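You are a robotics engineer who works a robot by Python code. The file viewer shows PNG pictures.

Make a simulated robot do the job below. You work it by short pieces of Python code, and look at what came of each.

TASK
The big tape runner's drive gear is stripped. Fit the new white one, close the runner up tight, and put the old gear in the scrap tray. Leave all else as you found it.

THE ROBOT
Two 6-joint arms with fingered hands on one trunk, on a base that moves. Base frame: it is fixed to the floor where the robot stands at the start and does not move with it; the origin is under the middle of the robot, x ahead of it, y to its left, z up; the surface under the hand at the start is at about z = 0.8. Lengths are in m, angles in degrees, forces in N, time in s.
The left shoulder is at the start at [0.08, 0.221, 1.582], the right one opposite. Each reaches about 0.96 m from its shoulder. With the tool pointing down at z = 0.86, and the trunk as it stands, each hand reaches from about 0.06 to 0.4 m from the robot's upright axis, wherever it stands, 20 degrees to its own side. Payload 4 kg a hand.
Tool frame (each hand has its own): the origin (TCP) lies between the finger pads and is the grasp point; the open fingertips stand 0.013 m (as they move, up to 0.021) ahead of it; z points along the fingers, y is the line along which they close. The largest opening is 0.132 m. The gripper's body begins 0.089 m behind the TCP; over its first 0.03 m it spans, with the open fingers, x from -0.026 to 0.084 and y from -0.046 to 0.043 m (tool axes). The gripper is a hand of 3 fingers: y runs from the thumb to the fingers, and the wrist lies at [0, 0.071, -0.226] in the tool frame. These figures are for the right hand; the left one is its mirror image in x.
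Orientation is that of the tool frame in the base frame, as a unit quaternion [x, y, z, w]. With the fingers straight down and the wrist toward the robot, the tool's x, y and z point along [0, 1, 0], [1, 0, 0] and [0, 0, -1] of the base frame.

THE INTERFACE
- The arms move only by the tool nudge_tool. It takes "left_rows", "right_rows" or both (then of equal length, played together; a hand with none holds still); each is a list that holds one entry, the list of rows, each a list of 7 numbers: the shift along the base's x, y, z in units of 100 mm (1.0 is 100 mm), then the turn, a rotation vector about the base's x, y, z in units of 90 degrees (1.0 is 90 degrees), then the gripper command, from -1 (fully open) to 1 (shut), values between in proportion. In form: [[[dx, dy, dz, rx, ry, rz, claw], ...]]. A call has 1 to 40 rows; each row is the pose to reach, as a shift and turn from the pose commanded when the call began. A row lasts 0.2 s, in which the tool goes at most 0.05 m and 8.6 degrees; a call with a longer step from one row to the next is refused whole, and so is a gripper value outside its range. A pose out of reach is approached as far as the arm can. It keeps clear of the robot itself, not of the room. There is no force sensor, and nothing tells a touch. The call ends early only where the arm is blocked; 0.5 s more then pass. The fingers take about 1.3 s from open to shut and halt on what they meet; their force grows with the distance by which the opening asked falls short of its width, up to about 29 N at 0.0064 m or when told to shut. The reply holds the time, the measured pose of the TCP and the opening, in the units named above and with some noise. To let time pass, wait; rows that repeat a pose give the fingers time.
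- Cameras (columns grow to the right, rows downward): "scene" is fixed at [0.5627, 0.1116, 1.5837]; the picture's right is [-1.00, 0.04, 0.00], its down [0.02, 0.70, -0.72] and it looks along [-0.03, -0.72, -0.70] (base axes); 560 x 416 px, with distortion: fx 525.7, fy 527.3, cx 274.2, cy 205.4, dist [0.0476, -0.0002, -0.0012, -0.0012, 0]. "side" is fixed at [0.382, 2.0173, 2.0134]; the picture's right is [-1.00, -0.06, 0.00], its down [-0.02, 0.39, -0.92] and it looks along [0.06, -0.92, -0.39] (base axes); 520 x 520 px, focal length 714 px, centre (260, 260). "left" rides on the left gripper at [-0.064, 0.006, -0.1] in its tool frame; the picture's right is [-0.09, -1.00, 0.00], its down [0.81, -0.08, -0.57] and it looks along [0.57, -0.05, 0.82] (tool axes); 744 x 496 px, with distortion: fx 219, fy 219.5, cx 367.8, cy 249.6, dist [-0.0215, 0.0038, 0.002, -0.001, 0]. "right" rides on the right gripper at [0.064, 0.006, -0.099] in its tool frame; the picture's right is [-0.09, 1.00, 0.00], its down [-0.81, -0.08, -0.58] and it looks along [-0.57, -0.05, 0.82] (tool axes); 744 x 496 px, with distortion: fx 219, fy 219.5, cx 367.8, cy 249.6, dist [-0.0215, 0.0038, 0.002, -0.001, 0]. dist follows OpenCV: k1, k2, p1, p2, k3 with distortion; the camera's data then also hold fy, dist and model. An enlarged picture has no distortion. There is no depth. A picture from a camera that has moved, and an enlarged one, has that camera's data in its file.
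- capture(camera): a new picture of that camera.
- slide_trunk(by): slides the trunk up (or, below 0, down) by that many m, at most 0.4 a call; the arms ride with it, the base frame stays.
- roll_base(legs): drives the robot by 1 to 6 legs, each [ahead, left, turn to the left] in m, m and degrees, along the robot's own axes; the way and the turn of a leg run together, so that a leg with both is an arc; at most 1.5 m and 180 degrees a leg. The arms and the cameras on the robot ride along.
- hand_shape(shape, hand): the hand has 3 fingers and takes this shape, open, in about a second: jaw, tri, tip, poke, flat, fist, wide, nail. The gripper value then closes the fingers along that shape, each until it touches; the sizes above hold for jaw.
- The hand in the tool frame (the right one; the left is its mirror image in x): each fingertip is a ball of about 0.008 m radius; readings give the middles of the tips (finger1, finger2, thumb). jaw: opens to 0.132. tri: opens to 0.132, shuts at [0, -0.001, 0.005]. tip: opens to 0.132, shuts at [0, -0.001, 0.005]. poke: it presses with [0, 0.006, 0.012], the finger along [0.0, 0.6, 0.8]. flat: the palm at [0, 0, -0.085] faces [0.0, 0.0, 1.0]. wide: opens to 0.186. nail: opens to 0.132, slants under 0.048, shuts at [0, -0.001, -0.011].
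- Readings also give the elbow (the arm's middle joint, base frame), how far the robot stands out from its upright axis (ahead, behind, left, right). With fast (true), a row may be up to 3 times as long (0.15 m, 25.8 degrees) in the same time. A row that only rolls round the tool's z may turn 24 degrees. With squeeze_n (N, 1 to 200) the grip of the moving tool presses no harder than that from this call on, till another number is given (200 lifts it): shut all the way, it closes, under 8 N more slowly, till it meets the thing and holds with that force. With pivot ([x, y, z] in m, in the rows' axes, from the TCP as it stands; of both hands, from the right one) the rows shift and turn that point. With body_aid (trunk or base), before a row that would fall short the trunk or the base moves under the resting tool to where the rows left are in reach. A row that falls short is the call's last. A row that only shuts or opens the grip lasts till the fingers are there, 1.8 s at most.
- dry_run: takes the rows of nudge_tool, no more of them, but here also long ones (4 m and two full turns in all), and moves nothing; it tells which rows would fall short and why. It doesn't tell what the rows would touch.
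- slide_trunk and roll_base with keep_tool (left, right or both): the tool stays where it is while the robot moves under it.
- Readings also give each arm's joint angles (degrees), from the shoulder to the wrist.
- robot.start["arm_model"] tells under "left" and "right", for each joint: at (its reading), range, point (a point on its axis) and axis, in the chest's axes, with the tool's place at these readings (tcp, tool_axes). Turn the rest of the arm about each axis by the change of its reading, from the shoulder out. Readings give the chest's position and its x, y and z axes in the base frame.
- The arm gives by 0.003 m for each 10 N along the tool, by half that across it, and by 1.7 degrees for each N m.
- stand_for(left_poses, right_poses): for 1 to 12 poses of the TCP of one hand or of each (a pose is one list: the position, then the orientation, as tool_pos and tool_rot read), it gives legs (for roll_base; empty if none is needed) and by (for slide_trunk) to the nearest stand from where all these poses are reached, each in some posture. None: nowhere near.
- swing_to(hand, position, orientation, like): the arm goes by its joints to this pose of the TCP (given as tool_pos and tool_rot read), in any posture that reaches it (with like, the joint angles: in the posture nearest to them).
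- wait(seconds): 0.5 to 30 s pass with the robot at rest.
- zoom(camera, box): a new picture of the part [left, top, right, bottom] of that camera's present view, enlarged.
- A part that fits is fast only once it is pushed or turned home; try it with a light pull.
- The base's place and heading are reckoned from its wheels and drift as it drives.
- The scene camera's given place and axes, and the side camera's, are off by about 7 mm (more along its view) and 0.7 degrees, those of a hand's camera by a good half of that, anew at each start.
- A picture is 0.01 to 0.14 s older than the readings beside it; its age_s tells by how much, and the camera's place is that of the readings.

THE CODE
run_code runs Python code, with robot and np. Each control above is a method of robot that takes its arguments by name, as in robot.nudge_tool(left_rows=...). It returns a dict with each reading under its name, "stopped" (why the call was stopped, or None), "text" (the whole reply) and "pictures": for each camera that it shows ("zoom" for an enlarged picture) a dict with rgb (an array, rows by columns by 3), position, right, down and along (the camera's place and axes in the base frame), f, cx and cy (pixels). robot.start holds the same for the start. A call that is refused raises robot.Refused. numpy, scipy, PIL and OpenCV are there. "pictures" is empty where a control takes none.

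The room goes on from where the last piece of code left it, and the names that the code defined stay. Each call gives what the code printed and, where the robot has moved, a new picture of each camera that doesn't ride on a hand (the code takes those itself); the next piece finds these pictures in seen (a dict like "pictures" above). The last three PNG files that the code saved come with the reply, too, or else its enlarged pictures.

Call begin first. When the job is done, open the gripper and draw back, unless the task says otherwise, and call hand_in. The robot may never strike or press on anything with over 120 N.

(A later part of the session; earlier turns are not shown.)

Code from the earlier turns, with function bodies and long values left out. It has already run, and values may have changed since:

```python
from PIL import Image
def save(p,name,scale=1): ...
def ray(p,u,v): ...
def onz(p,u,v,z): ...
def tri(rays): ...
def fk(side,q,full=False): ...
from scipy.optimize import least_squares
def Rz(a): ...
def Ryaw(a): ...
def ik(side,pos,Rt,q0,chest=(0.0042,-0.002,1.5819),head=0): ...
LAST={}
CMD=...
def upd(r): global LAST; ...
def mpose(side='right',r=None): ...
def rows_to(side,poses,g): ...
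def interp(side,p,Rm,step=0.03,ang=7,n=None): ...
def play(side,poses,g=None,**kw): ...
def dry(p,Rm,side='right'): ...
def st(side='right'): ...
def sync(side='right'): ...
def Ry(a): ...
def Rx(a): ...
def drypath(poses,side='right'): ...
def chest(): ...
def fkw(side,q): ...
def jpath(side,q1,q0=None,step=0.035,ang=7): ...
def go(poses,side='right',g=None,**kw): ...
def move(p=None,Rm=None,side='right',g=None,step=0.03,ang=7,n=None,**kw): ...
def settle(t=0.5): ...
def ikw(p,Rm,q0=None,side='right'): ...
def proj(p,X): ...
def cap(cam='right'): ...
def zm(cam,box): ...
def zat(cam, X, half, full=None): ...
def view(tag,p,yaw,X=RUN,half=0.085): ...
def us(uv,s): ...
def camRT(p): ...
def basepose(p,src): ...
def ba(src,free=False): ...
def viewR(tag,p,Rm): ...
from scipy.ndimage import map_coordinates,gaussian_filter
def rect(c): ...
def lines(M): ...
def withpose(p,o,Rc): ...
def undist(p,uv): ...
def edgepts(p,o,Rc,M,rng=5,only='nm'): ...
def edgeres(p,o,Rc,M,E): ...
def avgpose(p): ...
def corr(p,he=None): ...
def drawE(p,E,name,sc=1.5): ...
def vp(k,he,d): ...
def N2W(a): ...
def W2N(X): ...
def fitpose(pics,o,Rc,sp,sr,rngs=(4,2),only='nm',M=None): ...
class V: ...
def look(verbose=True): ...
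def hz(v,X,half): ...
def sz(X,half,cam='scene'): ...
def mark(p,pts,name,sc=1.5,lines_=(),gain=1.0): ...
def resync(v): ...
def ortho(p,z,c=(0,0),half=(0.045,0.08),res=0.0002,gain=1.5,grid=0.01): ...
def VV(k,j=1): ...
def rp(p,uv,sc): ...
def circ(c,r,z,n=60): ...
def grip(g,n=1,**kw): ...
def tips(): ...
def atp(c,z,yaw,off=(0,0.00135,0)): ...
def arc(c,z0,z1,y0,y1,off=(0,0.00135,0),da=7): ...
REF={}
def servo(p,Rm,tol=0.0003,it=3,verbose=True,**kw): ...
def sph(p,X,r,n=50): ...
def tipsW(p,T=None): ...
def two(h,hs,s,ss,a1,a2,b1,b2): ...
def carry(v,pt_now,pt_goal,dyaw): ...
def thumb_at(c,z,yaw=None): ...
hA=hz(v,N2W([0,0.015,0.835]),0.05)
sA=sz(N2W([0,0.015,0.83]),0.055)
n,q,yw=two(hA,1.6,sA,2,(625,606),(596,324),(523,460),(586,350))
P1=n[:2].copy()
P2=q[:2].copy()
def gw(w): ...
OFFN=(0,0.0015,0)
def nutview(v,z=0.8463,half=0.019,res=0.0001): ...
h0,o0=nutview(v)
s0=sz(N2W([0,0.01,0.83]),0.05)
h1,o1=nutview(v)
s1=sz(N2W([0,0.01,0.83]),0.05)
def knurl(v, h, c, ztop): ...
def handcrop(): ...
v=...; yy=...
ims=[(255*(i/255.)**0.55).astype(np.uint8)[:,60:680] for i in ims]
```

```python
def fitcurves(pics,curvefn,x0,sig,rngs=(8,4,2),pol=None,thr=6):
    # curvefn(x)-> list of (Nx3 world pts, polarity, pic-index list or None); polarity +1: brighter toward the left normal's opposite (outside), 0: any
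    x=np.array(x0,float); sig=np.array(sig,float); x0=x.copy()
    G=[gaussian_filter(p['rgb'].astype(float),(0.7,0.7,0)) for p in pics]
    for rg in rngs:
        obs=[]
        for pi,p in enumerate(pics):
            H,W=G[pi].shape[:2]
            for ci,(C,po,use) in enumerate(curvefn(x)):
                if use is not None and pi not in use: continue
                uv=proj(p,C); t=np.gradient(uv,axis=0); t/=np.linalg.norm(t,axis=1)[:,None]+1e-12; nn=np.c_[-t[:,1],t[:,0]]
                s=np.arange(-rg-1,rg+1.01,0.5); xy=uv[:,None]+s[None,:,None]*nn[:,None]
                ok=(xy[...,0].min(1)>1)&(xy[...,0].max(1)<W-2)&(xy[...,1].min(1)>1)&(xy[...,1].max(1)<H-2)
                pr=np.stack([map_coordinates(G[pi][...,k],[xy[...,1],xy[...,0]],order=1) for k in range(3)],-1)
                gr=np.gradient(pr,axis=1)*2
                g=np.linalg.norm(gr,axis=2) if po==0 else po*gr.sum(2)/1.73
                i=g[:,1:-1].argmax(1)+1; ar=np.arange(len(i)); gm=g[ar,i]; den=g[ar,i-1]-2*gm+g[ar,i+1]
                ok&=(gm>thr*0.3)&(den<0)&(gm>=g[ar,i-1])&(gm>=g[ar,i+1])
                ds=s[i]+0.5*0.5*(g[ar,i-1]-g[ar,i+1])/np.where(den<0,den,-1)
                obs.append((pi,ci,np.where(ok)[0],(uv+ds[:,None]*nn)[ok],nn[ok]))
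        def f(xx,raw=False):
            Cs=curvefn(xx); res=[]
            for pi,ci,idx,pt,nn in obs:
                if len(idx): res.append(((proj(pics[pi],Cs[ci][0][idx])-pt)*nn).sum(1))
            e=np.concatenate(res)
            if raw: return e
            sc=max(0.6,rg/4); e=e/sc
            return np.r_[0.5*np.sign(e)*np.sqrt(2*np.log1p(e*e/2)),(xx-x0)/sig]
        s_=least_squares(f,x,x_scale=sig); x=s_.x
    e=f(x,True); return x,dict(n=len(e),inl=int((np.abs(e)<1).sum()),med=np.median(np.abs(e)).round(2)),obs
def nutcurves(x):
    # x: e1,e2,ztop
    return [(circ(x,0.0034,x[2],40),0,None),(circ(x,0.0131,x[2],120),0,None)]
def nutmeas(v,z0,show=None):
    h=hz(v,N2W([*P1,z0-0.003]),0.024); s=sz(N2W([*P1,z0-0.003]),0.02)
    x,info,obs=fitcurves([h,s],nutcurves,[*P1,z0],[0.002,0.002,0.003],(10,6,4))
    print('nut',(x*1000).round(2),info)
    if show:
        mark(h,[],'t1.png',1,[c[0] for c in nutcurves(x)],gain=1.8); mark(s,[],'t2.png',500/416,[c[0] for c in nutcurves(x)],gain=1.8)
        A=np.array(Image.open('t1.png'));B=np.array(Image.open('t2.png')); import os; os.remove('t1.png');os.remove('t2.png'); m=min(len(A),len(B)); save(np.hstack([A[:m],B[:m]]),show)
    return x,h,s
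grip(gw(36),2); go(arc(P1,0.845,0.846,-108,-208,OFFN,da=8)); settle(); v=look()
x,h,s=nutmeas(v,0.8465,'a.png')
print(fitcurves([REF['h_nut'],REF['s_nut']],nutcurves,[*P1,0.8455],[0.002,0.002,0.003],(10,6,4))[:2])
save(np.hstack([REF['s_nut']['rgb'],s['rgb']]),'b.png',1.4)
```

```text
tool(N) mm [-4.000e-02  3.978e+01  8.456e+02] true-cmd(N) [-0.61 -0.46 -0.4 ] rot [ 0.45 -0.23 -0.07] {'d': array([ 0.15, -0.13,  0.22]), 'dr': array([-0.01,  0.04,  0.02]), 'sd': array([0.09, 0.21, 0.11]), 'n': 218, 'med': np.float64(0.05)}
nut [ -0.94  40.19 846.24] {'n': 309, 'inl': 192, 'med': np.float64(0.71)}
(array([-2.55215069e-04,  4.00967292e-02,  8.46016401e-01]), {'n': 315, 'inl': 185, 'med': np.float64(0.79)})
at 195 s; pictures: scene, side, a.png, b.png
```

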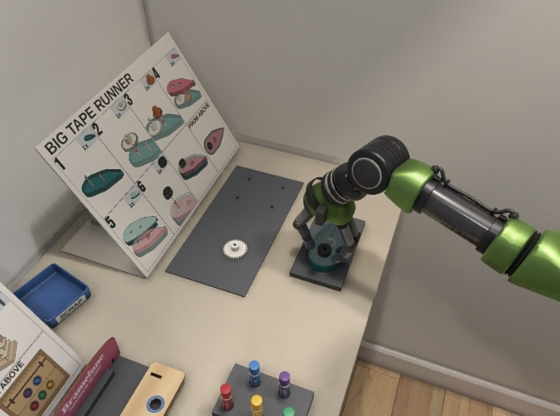

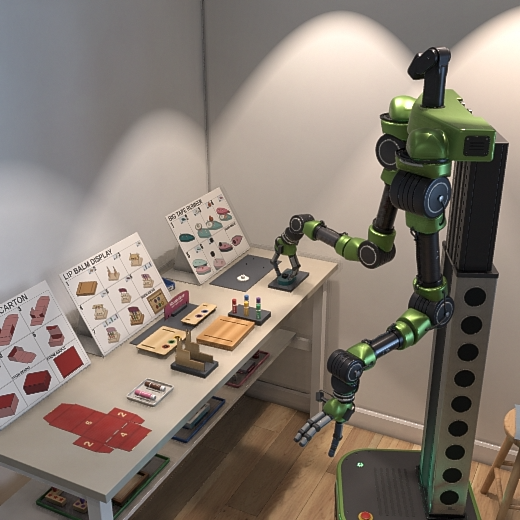

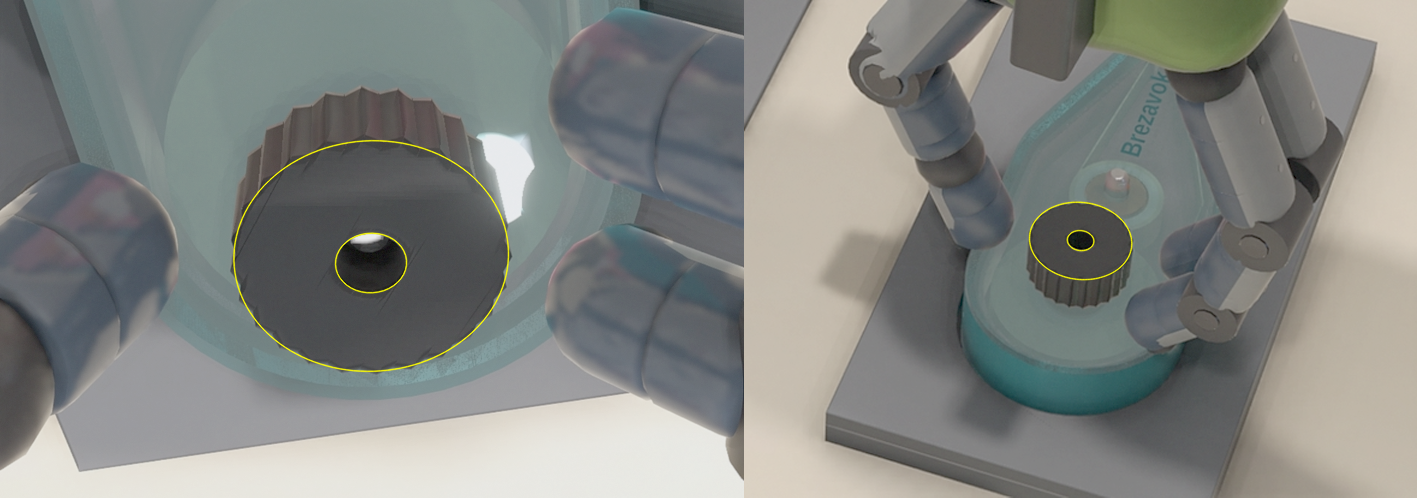

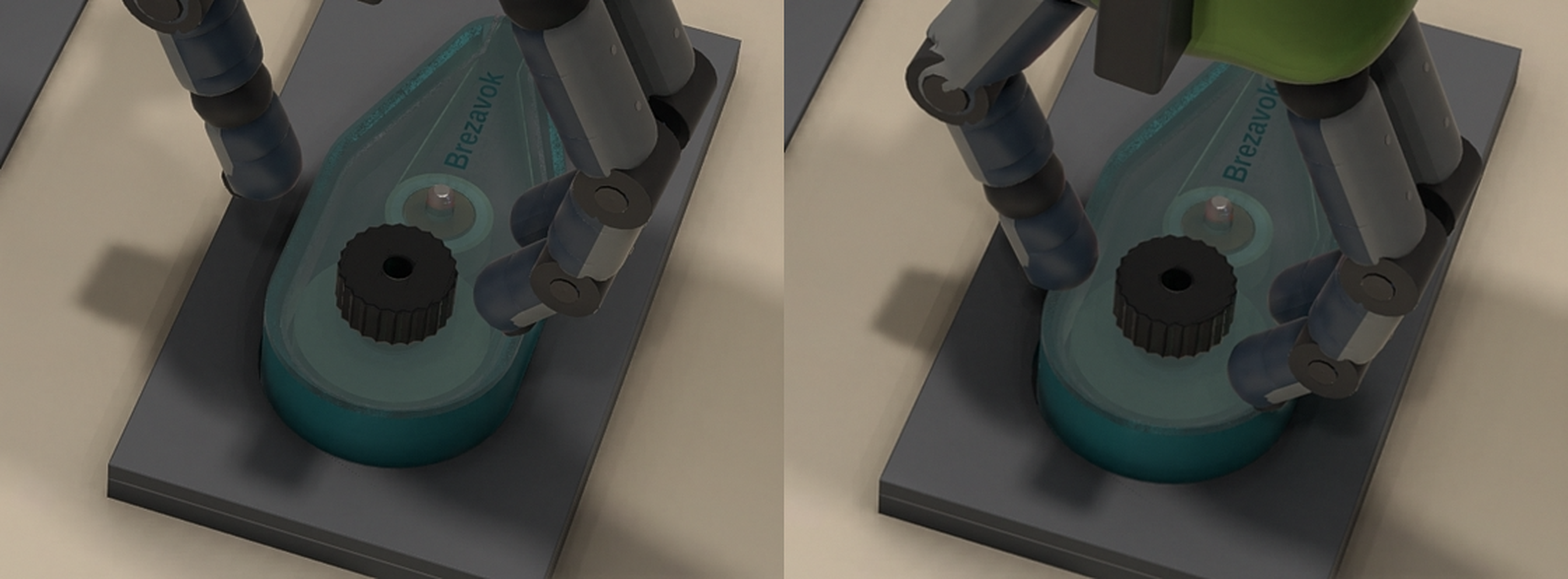

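```python
ZN=0.8462; LOG=[]
def stroke(ccw=True,w=18.5,sq=5,dz=0.0002,ya=-208,yb=-106,da=6,show=None,zoff=-0.0012):
    global ZN,P1,v
    z=ZN+zoff
    if ccw:
        resync(v); move(*atp(P1,z,ya,OFFN)); grip(gw(w),2,squeeze_n=sq)
        go(arc(P1,z,z+dz,ya,yb,OFFN,da=da)); wt=LAST['right_grip_width']; hc=handcrop()
        grip(gw(35),2); go(arc(P1,z+dz,z+dz,yb,ya,OFFN,da=8))
    else:
        resync(v); go(arc(P1,z,z,ya,yb,OFFN,da=8)); grip(gw(w),2,squeeze_n=sq)
        go(arc(P1,z,z-dz,yb,ya,OFFN,da=da)); wt=LAST['right_grip_width']; hc=handcrop()
        grip(gw(35),2)
    settle(); v=look(False); print('w',wt,end=' ')
    x,h,s=nutmeas(v,ZN,show); ok=np.linalg.norm(x[:2]-P1)<0.0015 and abs(x[2]-ZN)<0.0015
    LOG.append((x,h,s,hc))
    if ok: ZN=x[2]; P1=0.5*(P1+x[:2])
    return ok
def logpic(k,name):
    g=lambda i:(255*(i/255.)**0.55).astype(np.uint8)
    save(np.vstack([np.hstack([g(l[3])[:,110:610] for l in LOG[-k:]]),np.hstack([g(l[1]['rgb'])[:,122:622] for l in LOG[-k:]])]),name,min(1,1600/(500*k)))
for i in range(4):
    if not stroke(): break
logpic(i+1,'a.png')
```

```text
w 0.0155 nut [ -0.95  40.48 846.33] {'n': 312, 'inl': 186, 'med': np.float64(0.69)}
w 0.0185 nut [ -0.97  40.47 846.61] {'n': 303, 'inl': 187, 'med': np.float64(0.7)}
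w 0.0184 nut [ -1.03  40.07 846.76] {'n': 306, 'inl': 192, 'med': np.float64(0.74)}
w 0.023 nut [ -0.86  40.61 847.11] {'n': 304, 'inl': 187, 'med': np.float64(0.79)}
at 239 s; pictures: scene, side, a.png
```

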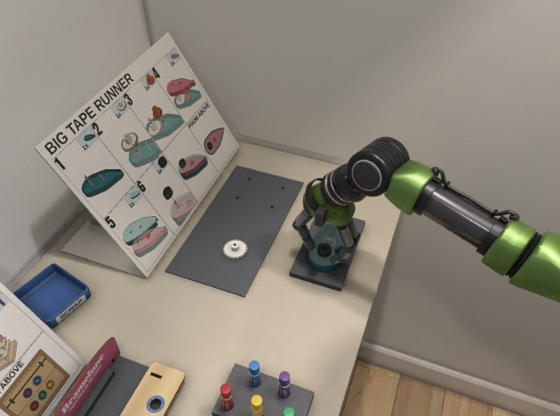

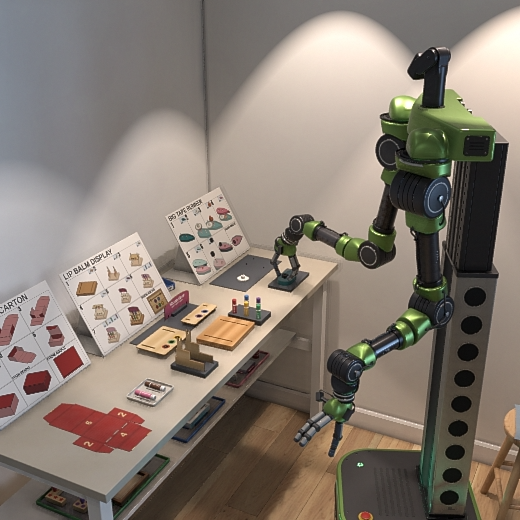

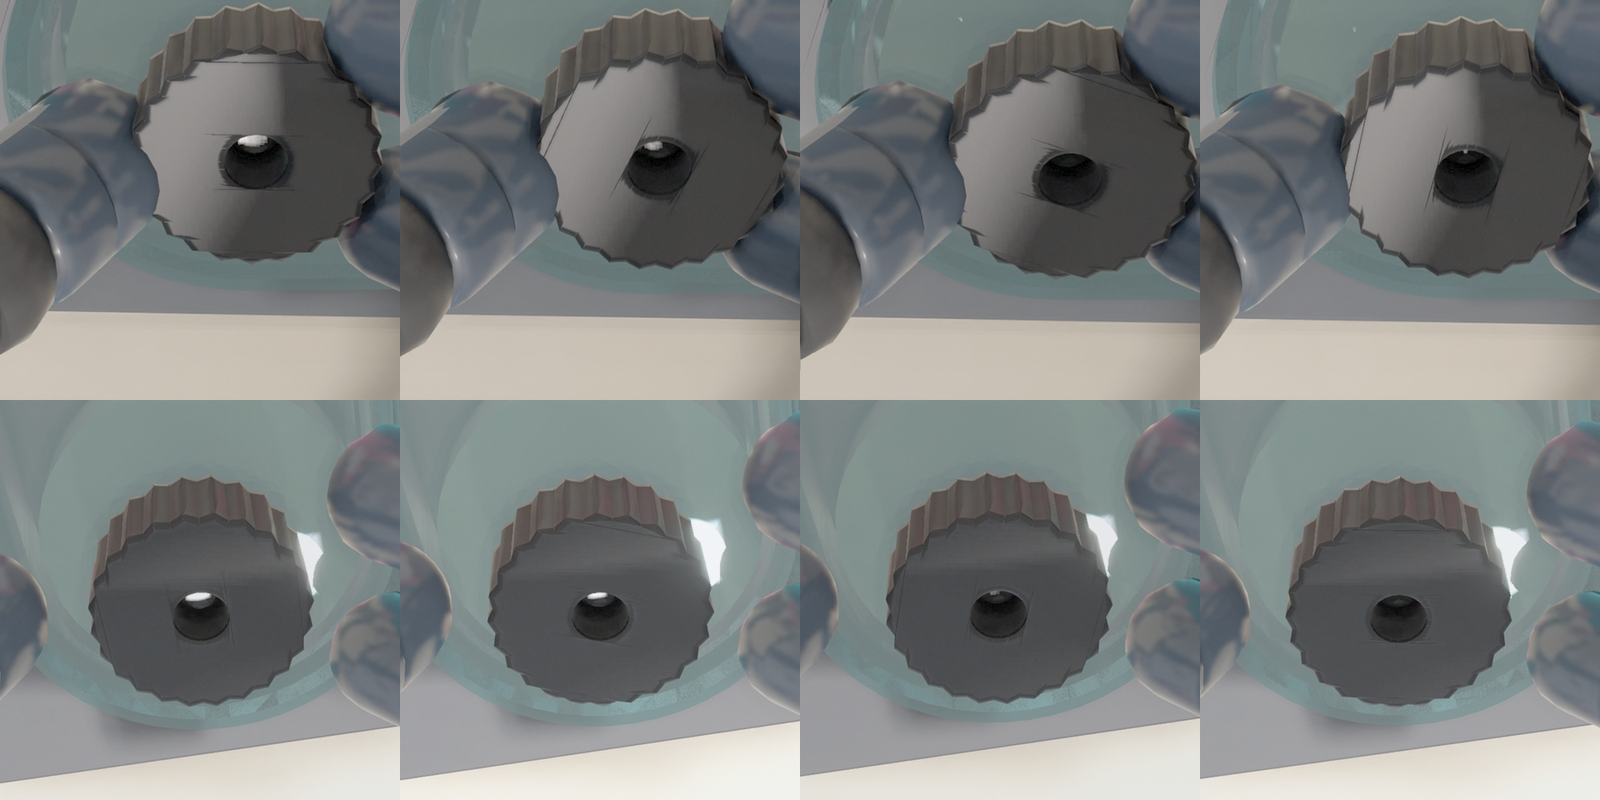

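```python
for i in range(6):
    if not stroke(w=19,sq=4.5,dz=0.00028,zoff=-0.0016): break
logpic(min(i+1,4),'a.png')
```

```text
w 0.0205 nut [ -1.04  39.36 847.3 ] {'n': 306, 'inl': 185, 'med': np.float64(0.8)}
w 0.0211 nut [-6.1000e-01  3.9820e+01  8.4754e+02] {'n': 312, 'inl': 190, 'med': np.float64(0.75)}
w 0.0219 nut [ -1.03  39.6  847.63] {'n': 309, 'inl': 191, 'med': np.float64(0.72)}
w 0.0208 nut [ -0.92  40.39 847.87] {'n': 304, 'inl': 193, 'med': np.float64(0.72)}
w 0.0217 nut [ -1.02  39.46 848.15] {'n': 305, 'inl': 188, 'med': np.float64(0.74)}
w 0.0219 nut [-3.5000e-01  3.9980e+01  8.4862e+02] {'n': 310, 'inl': 185, 'med': np.float64(0.8)}
at 304 s; pictures: scene, side, a.png
```

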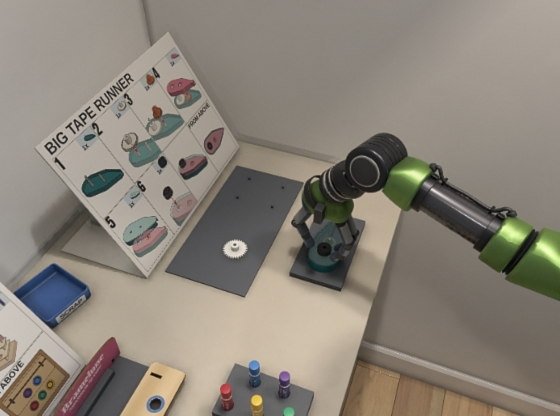

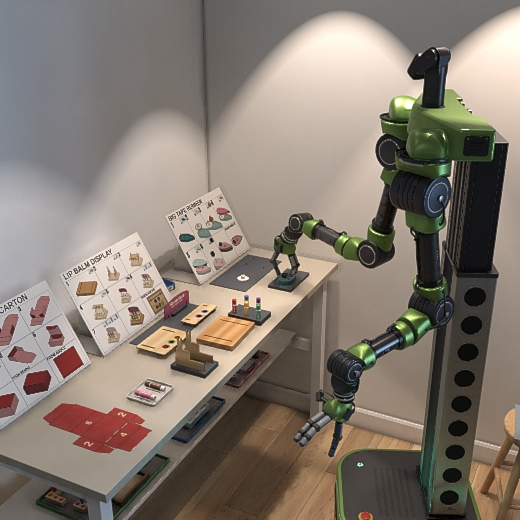

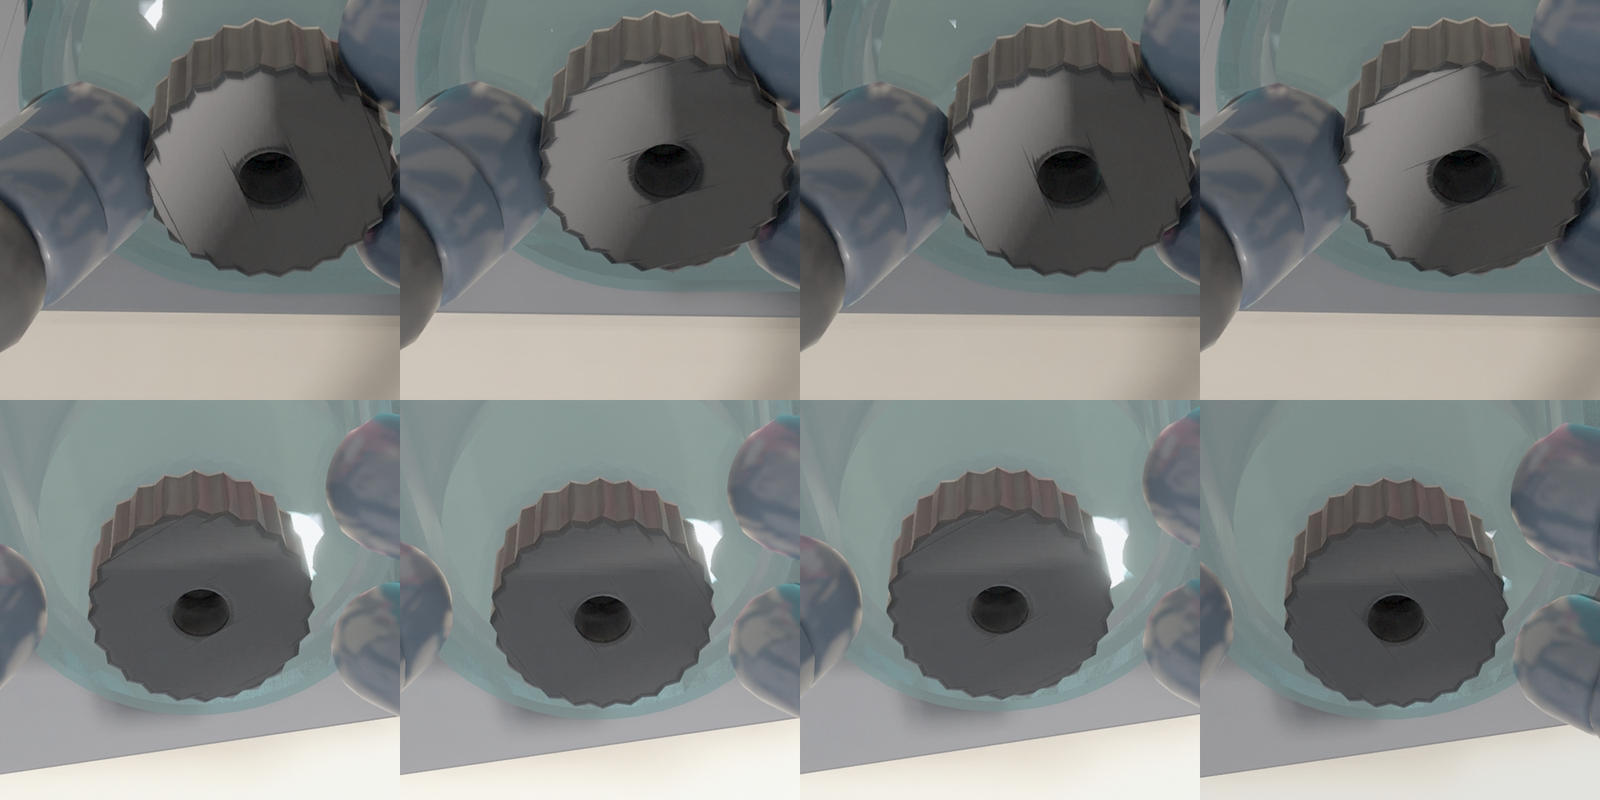

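```python
for i in range(6):
    if not stroke(w=19,sq=4.5,dz=0.00028,zoff=-0.0016): break
    if len(LOG)>3 and LOG[-1][0][2]-LOG[-3][0][2]<0.00015: print('stopped rising'); break
logpic(min(i+1,4),'a.png')
```

```text
w 0.0201 nut [ -1.02  39.79 848.69] {'n': 309, 'inl': 193, 'med': np.float64(0.75)}
w 0.0226 nut [ -1.01  39.48 848.91] {'n': 305, 'inl': 181, 'med': np.float64(0.8)}
w 0.0223 nut [ -1.02  39.52 849.23] {'n': 308, 'inl': 198, 'med': np.float64(0.74)}
w 0.021 nut [ -1.04  39.57 849.54] {'n': 308, 'inl': 198, 'med': np.float64(0.71)}
w 0.0201 nut [ -1.    39.51 849.8 ] {'n': 306, 'inl': 198, 'med': np.float64(0.74)}
w 0.0206 nut [ -1.05  39.   849.96] {'n': 310, 'inl': 196, 'med': np.float64(0.72)}
at 370 s; pictures: scene, side, a.png
```

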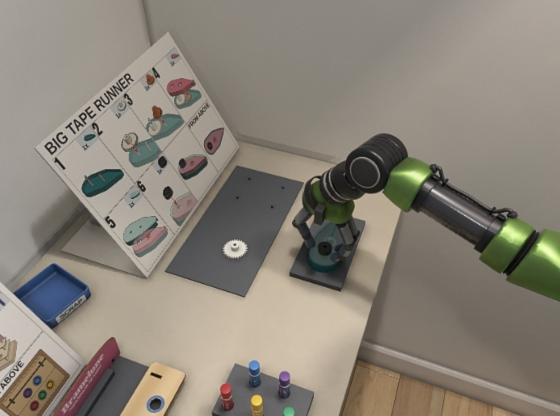

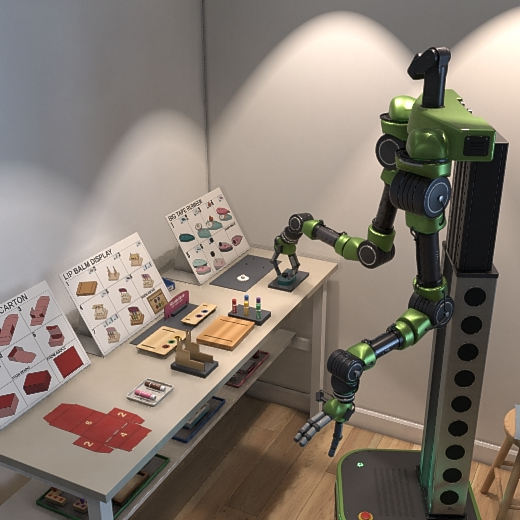

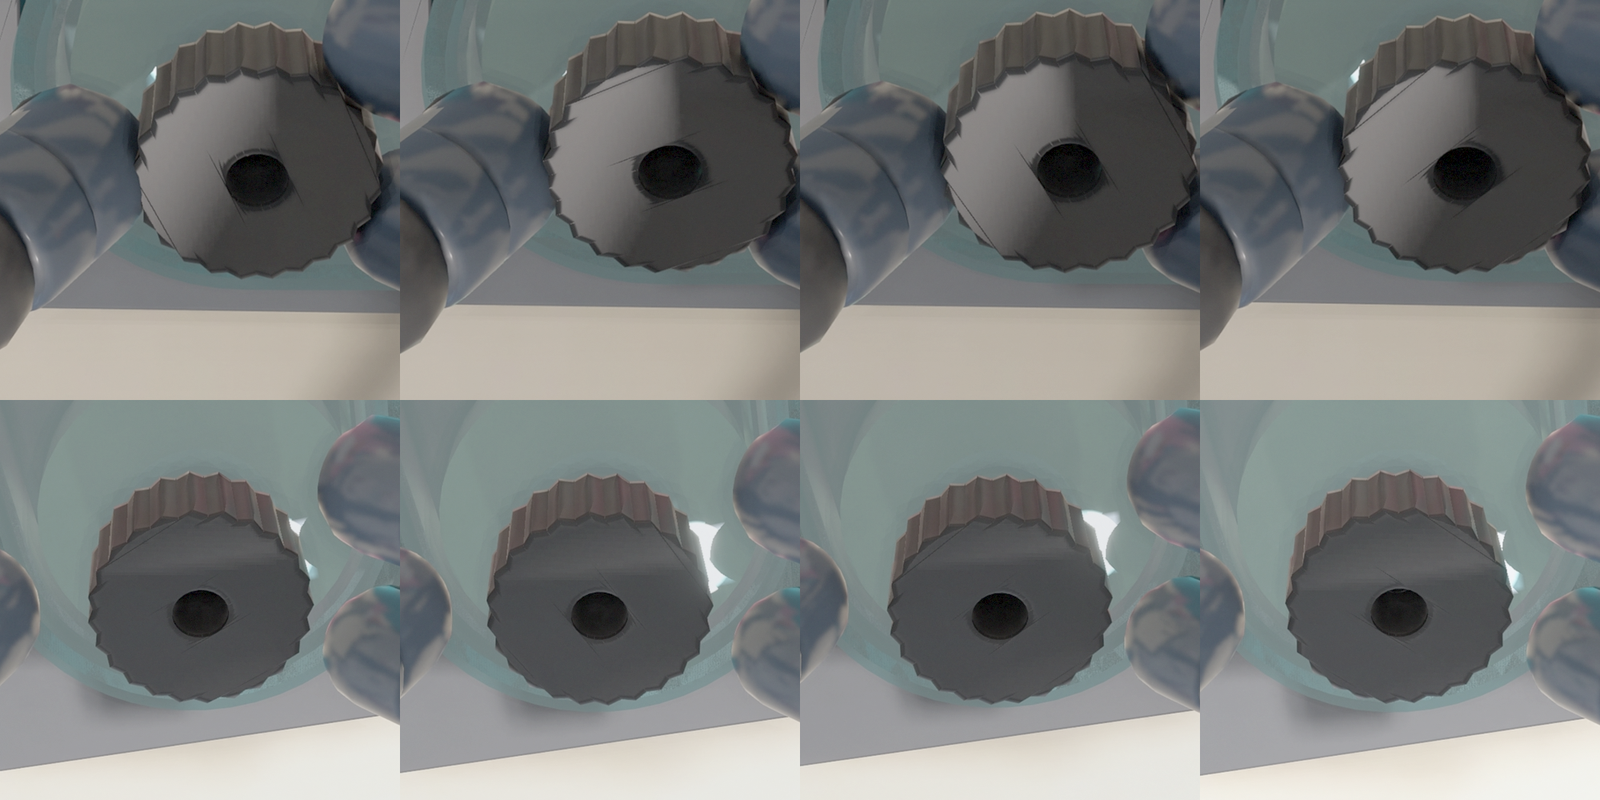

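```python
for i in range(3):
    if not stroke(w=19,sq=4.5,dz=0.00028,zoff=-0.0016): break
    if len(LOG)>3 and LOG[-1][0][2]-LOG[-3][0][2]<0.00015: print('stopped rising'); break
logpic(min(i+1,4),'a.png'); save(zm('side',[262,255,312,300]),'b.png',1.8)
```

```text
w 0.0212 nut [ -1.32  39.77 849.92] {'n': 304, 'inl': 196, 'med': np.float64(0.74)}
stopped rising
at 381 s; pictures: scene, side, a.png, b.png
```

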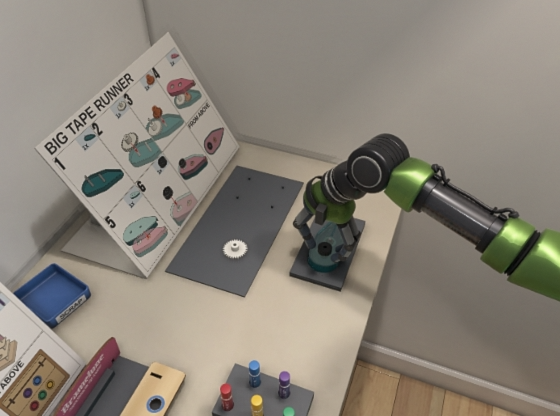

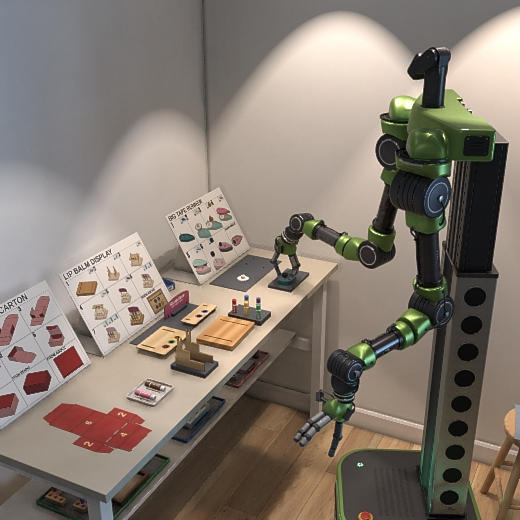

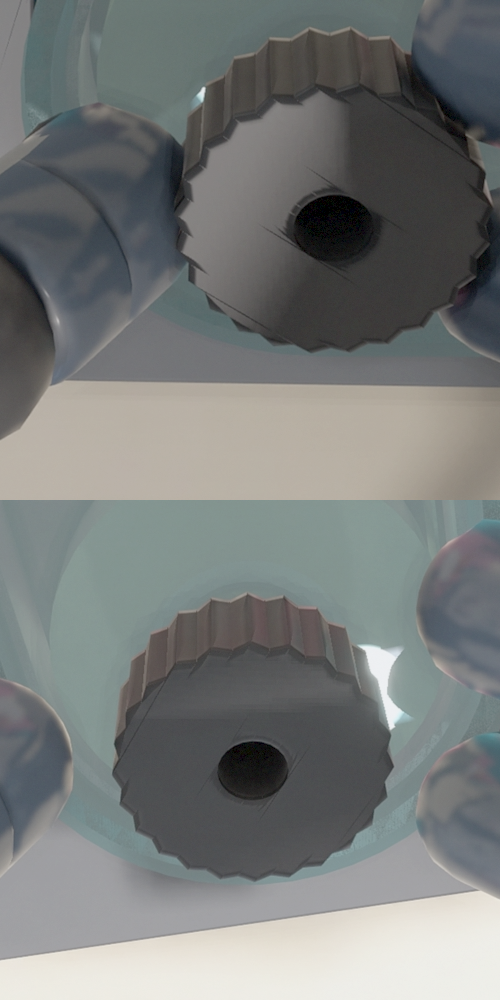

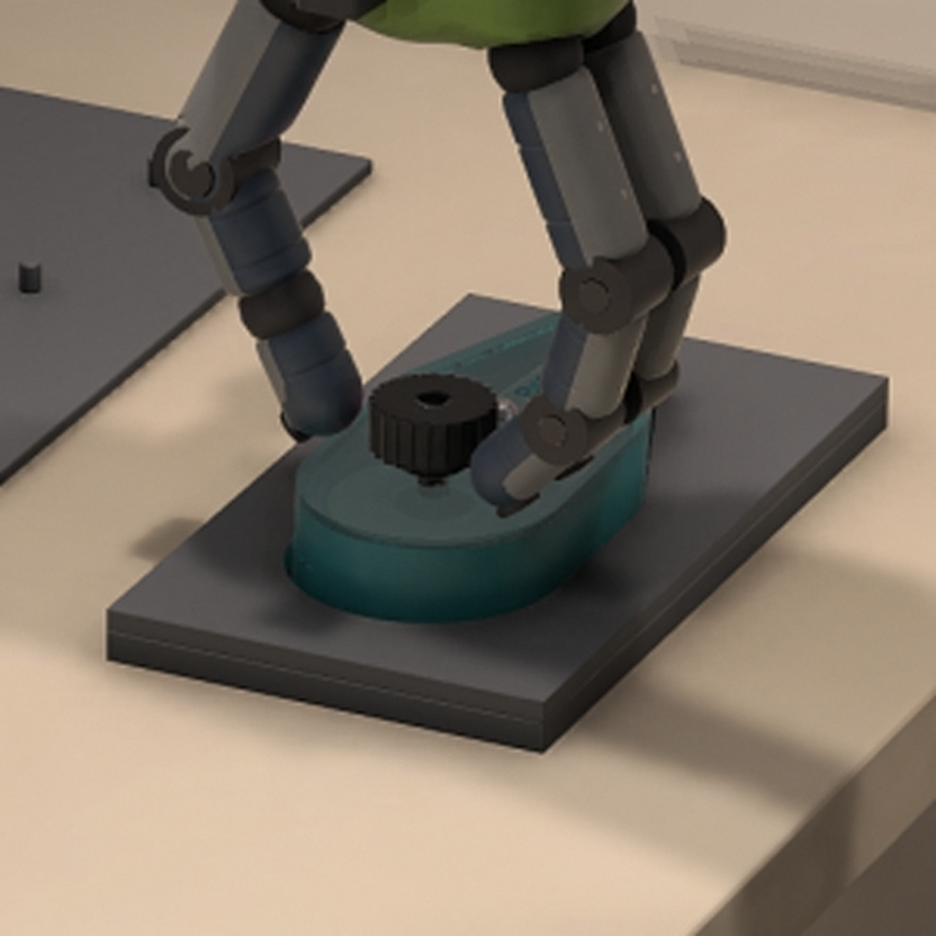

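```python
P1n=LOG[-1][0][:2].copy()
move(*atp(P1n,ZN-0.001,-195,OFFN)); v=servo(*atp(P1n,ZN-0.001,-195,OFFN),it=2)
s0=sz(N2W([0,0.02,0.835]),0.03)
grip(gw(19),2,squeeze_n=4); tips()
c=CMD['right']; move(c['p']+[0,0,0.004],step=0.001); tips(); v=look()
x,h,s=nutmeas(v,ZN+0.004,'a.png'); s1=sz(N2W([0,0.02,0.835]),0.03)
save(np.hstack([s0['rgb'],s1['rgb']]),'b.png',1.4)
```

```text
servo err mm [ 1.06 -0.36  0.74] rot [-0.06 -0.21 -0.24] it 1 191 [0.09 0.22 0.1 ]
w 0.0212 [[11.8, 18.1, 4.7], [-11.8, 17.9, 4.8], [-0.4, -17.6, 4.2]]
w 0.0204 [[11.8, 18.1, 4.7], [-12.1, 18.2, 5.0], [-0.4, -17.6, 4.2]]
tool(N) mm [3.8000e-01 3.9660e+01 8.5368e+02] true-cmd(N) [ 0.21 -0.32  0.76] rot [-0.08 -0.27 -0.24] {'d': array([ 0.41,  0.11, -0.83]), 'dr': array([0.01, 0.05, 0.03]), 'sd': array([0.1 , 0.23, 0.11]), 'n': 196, 'med': np.float64(0.06)}
nut [ -1.94  39.86 854.06] {'n': 311, 'inl': 163, 'med': np.float64(0.95)}
at 388 s; pictures: scene, side, a.png, b.png
```

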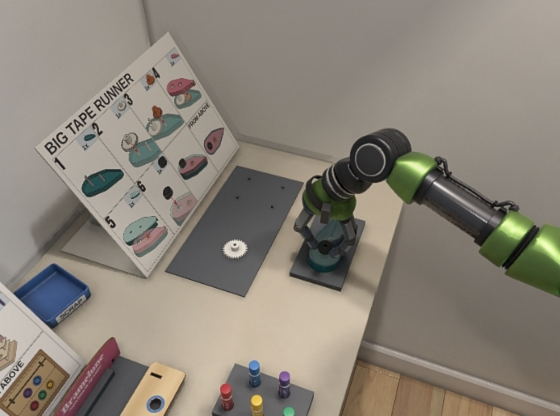

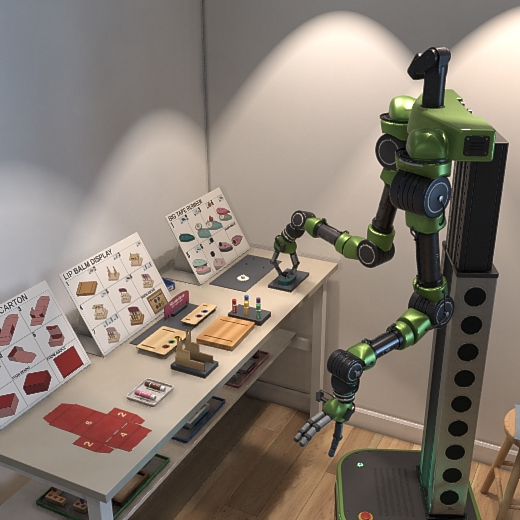

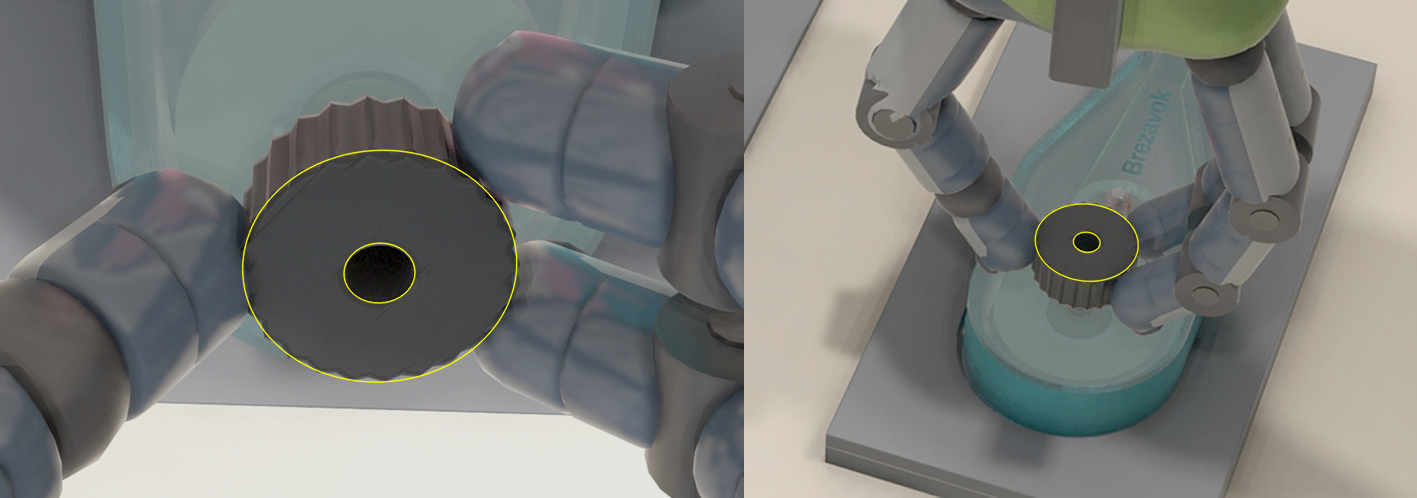

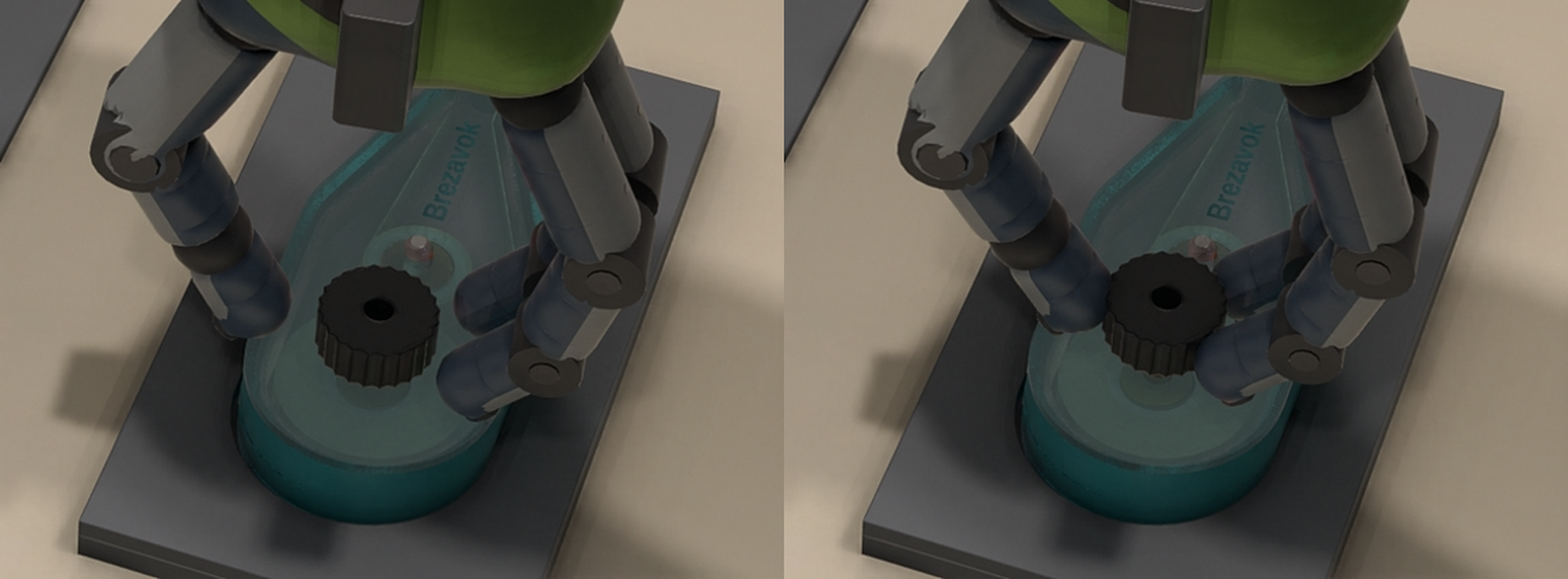

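```python
resync(v); move(c['p']+[0,0,0.02],step=0.004); tips()
NUTP=np.array([0.0,0.14])
move(*atp(NUTP,0.872,-185,OFFN),step=0.025); 
move(*atp(NUTP,0.822,-185,OFFN),step=0.012); settle(); v=look(); tips()
h=hz(v,N2W([*NUTP,0.818]),0.03); s=sz(N2W([*NUTP,0.818]),0.03)
x,info,_=fitcurves([h,s],nutcurves,[*NUTP,0.8224],[0.002,0.002,0.003],(12,6,4)); print(x*1000,info)
mark(h,[],'a.png',1.2,[c_[0] for c_ in nutcurves(x)],gain=1.6); mark(s,[],'b.png',1.6,[c_[0] for c_ in nutcurves(x)],gain=1.4); save(zm('side',[250,270,300,315]),'c.png',1.6)
```

```text
w 0.0194 [[12.1, 18.0, 6.3], [-12.1, 18.2, 5.0], [-0.4, -17.6, 4.2]]
tool(N) mm [  2.24 138.74 822.38] true-cmd(N) [ 0.82 -1.73  0.38] rot [ 0.09  0.3  -0.07] {'d': array([-0.16, -0.12, -1.53]), 'dr': array([-0.02,  0.04,  0.01]), 'sd': array([0.17, 0.16, 0.07]), 'n': 87, 'med': np.float64(0.08)}
w 0.0204 [[12.3, 18.3, 4.6], [-12.1, 18.2, 5.0], [-0.4, -17.6, 4.2]]
[-1.19218197e-01  1.38290331e+02  8.22939381e+02] {'n': 314, 'inl': 159, 'med': np.float64(0.98)}
at 394 s; pictures: scene, side, a.png, b.png, c.png
```

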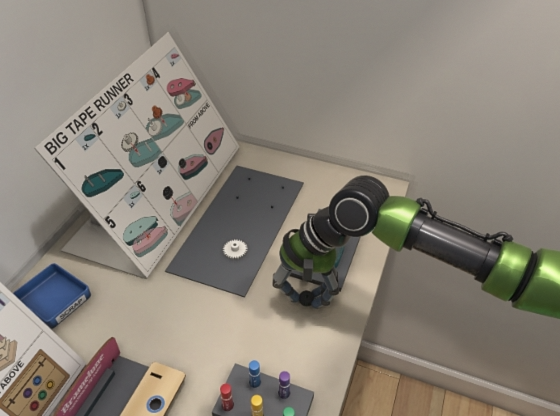

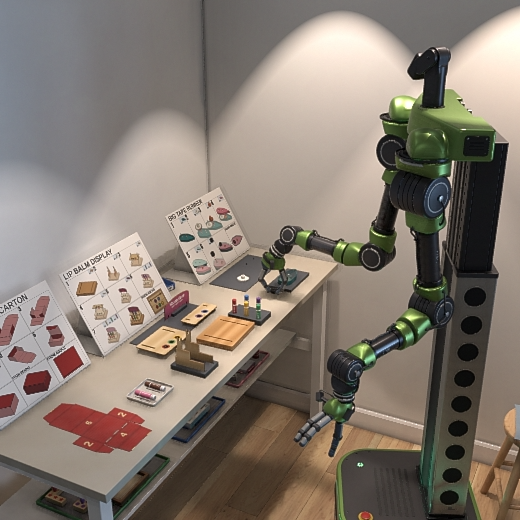

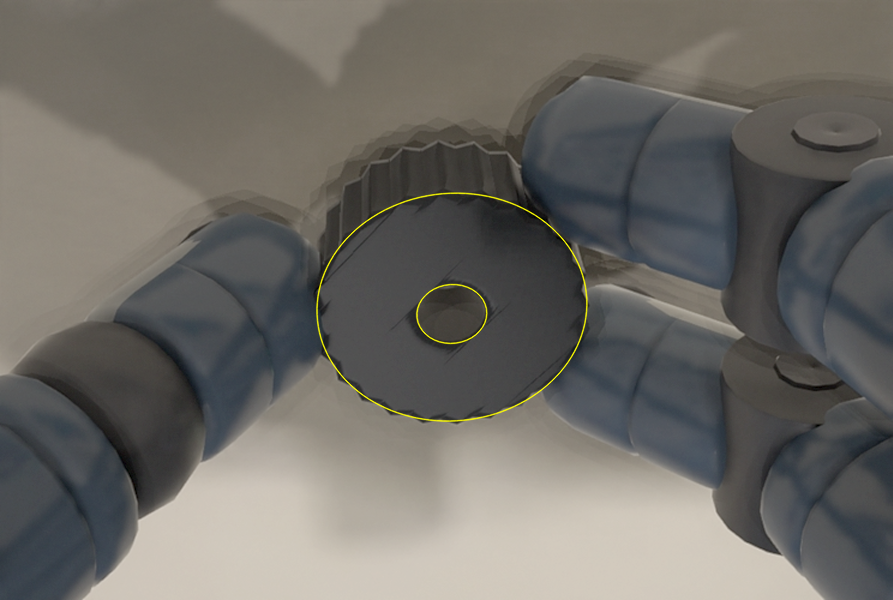

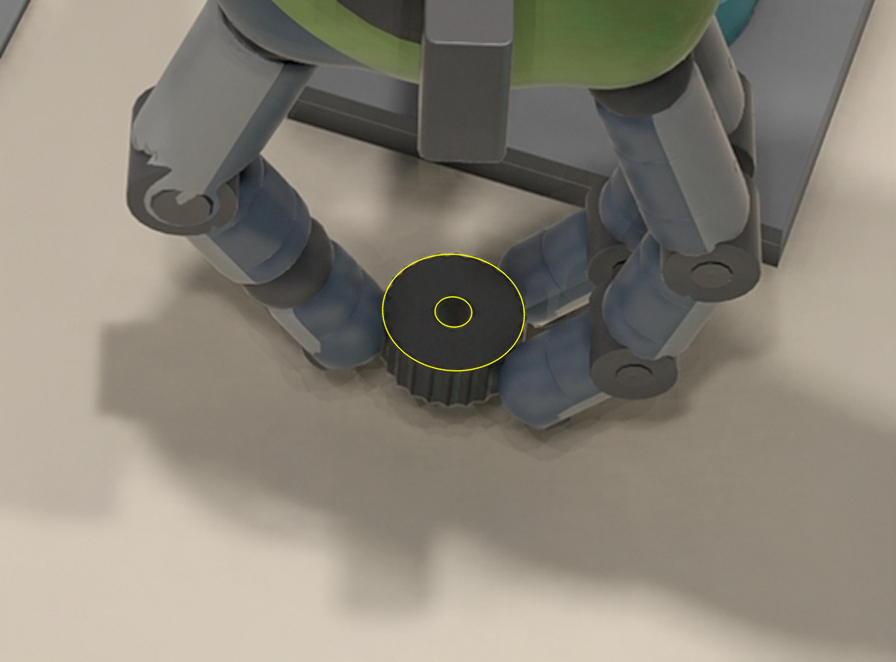

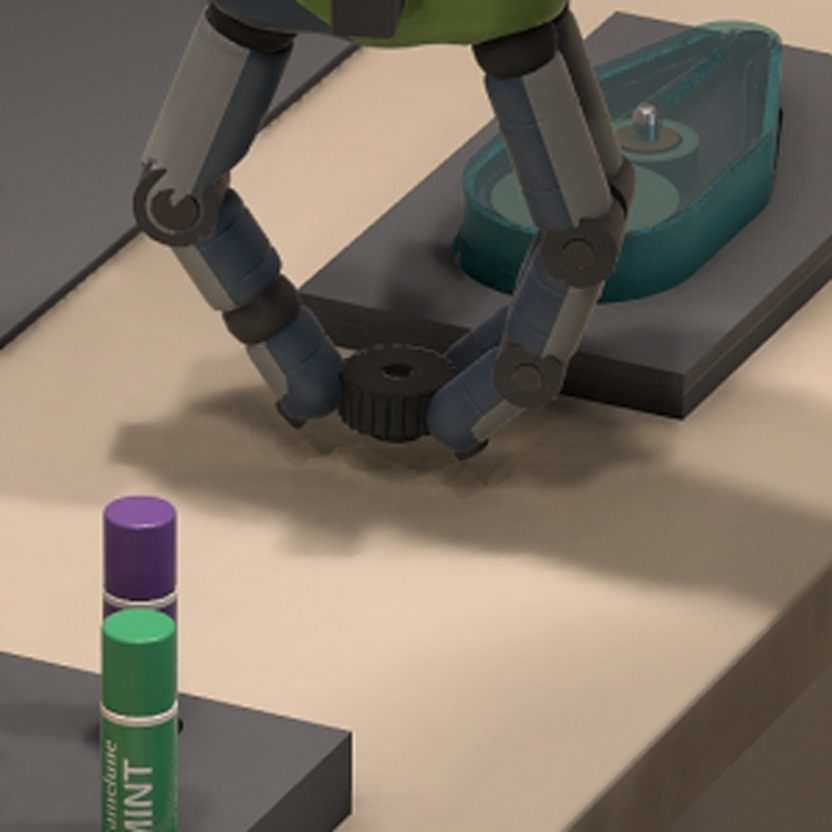

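```python
move(c['p']+[0,0,-0.0073],step=0.002); settle(); v=look(); tips()
grip(gw(36),2); move(c['p']+[0,0,0.035],step=0.01); settle(); v=look()
h=hz(v,N2W([*NUTP,0.812]),0.03); s=sz(N2W([*NUTP,0.812]),0.03)
x,info,_=fitcurves([h,s],nutcurves,[*x[:2],0.8152],[0.002,0.002,0.003],(12,6,4)); print(x*1000,info); NUTX=x
mark(h,[],'a.png',1.2,[c_[0] for c_ in nutcurves(x)],gain=1.6); mark(s,[],'b.png',1.6,[c_[0] for c_ in nutcurves(x)],gain=1.4); save(zm('side',[250,270,300,315]),'c.png',1.6)
```

```text
tool(N) mm [1.6000e-01 1.4030e+02 8.1429e+02] true-cmd(N) [-1.27 -0.16 -0.41] rot [ 0.12  0.31 -0.06] {'d': array([ 0.64,  0.78, -0.  ]), 'dr': array([-0.  , -0.  ,  0.01]), 'sd': array([0.17, 0.17, 0.07]), 'n': 80, 'med': np.float64(0.08)}
w 0.0205 [[12.3, 18.3, 4.6], [-12.1, 18.2, 5.0], [-0.4, -17.6, 4.2]]
tool(N) mm [5.9000e-01 1.4084e+02 8.4912e+02] true-cmd(N) [-0.84  0.37 -0.58] rot [ 0.09  0.29 -0.06] {'d': array([-0.61,  0.35, -0.14]), 'dr': array([0.01, 0.03, 0.01]), 'sd': array([0.2 , 0.22, 0.1 ]), 'n': 95, 'med': np.float64(0.06)}
[ -2.33689581 139.87986094 815.02751276] {'n': 307, 'inl': 157, 'med': np.float64(0.98)}
at 399 s; pictures: scene, side, a.png, b.png, c.png
```

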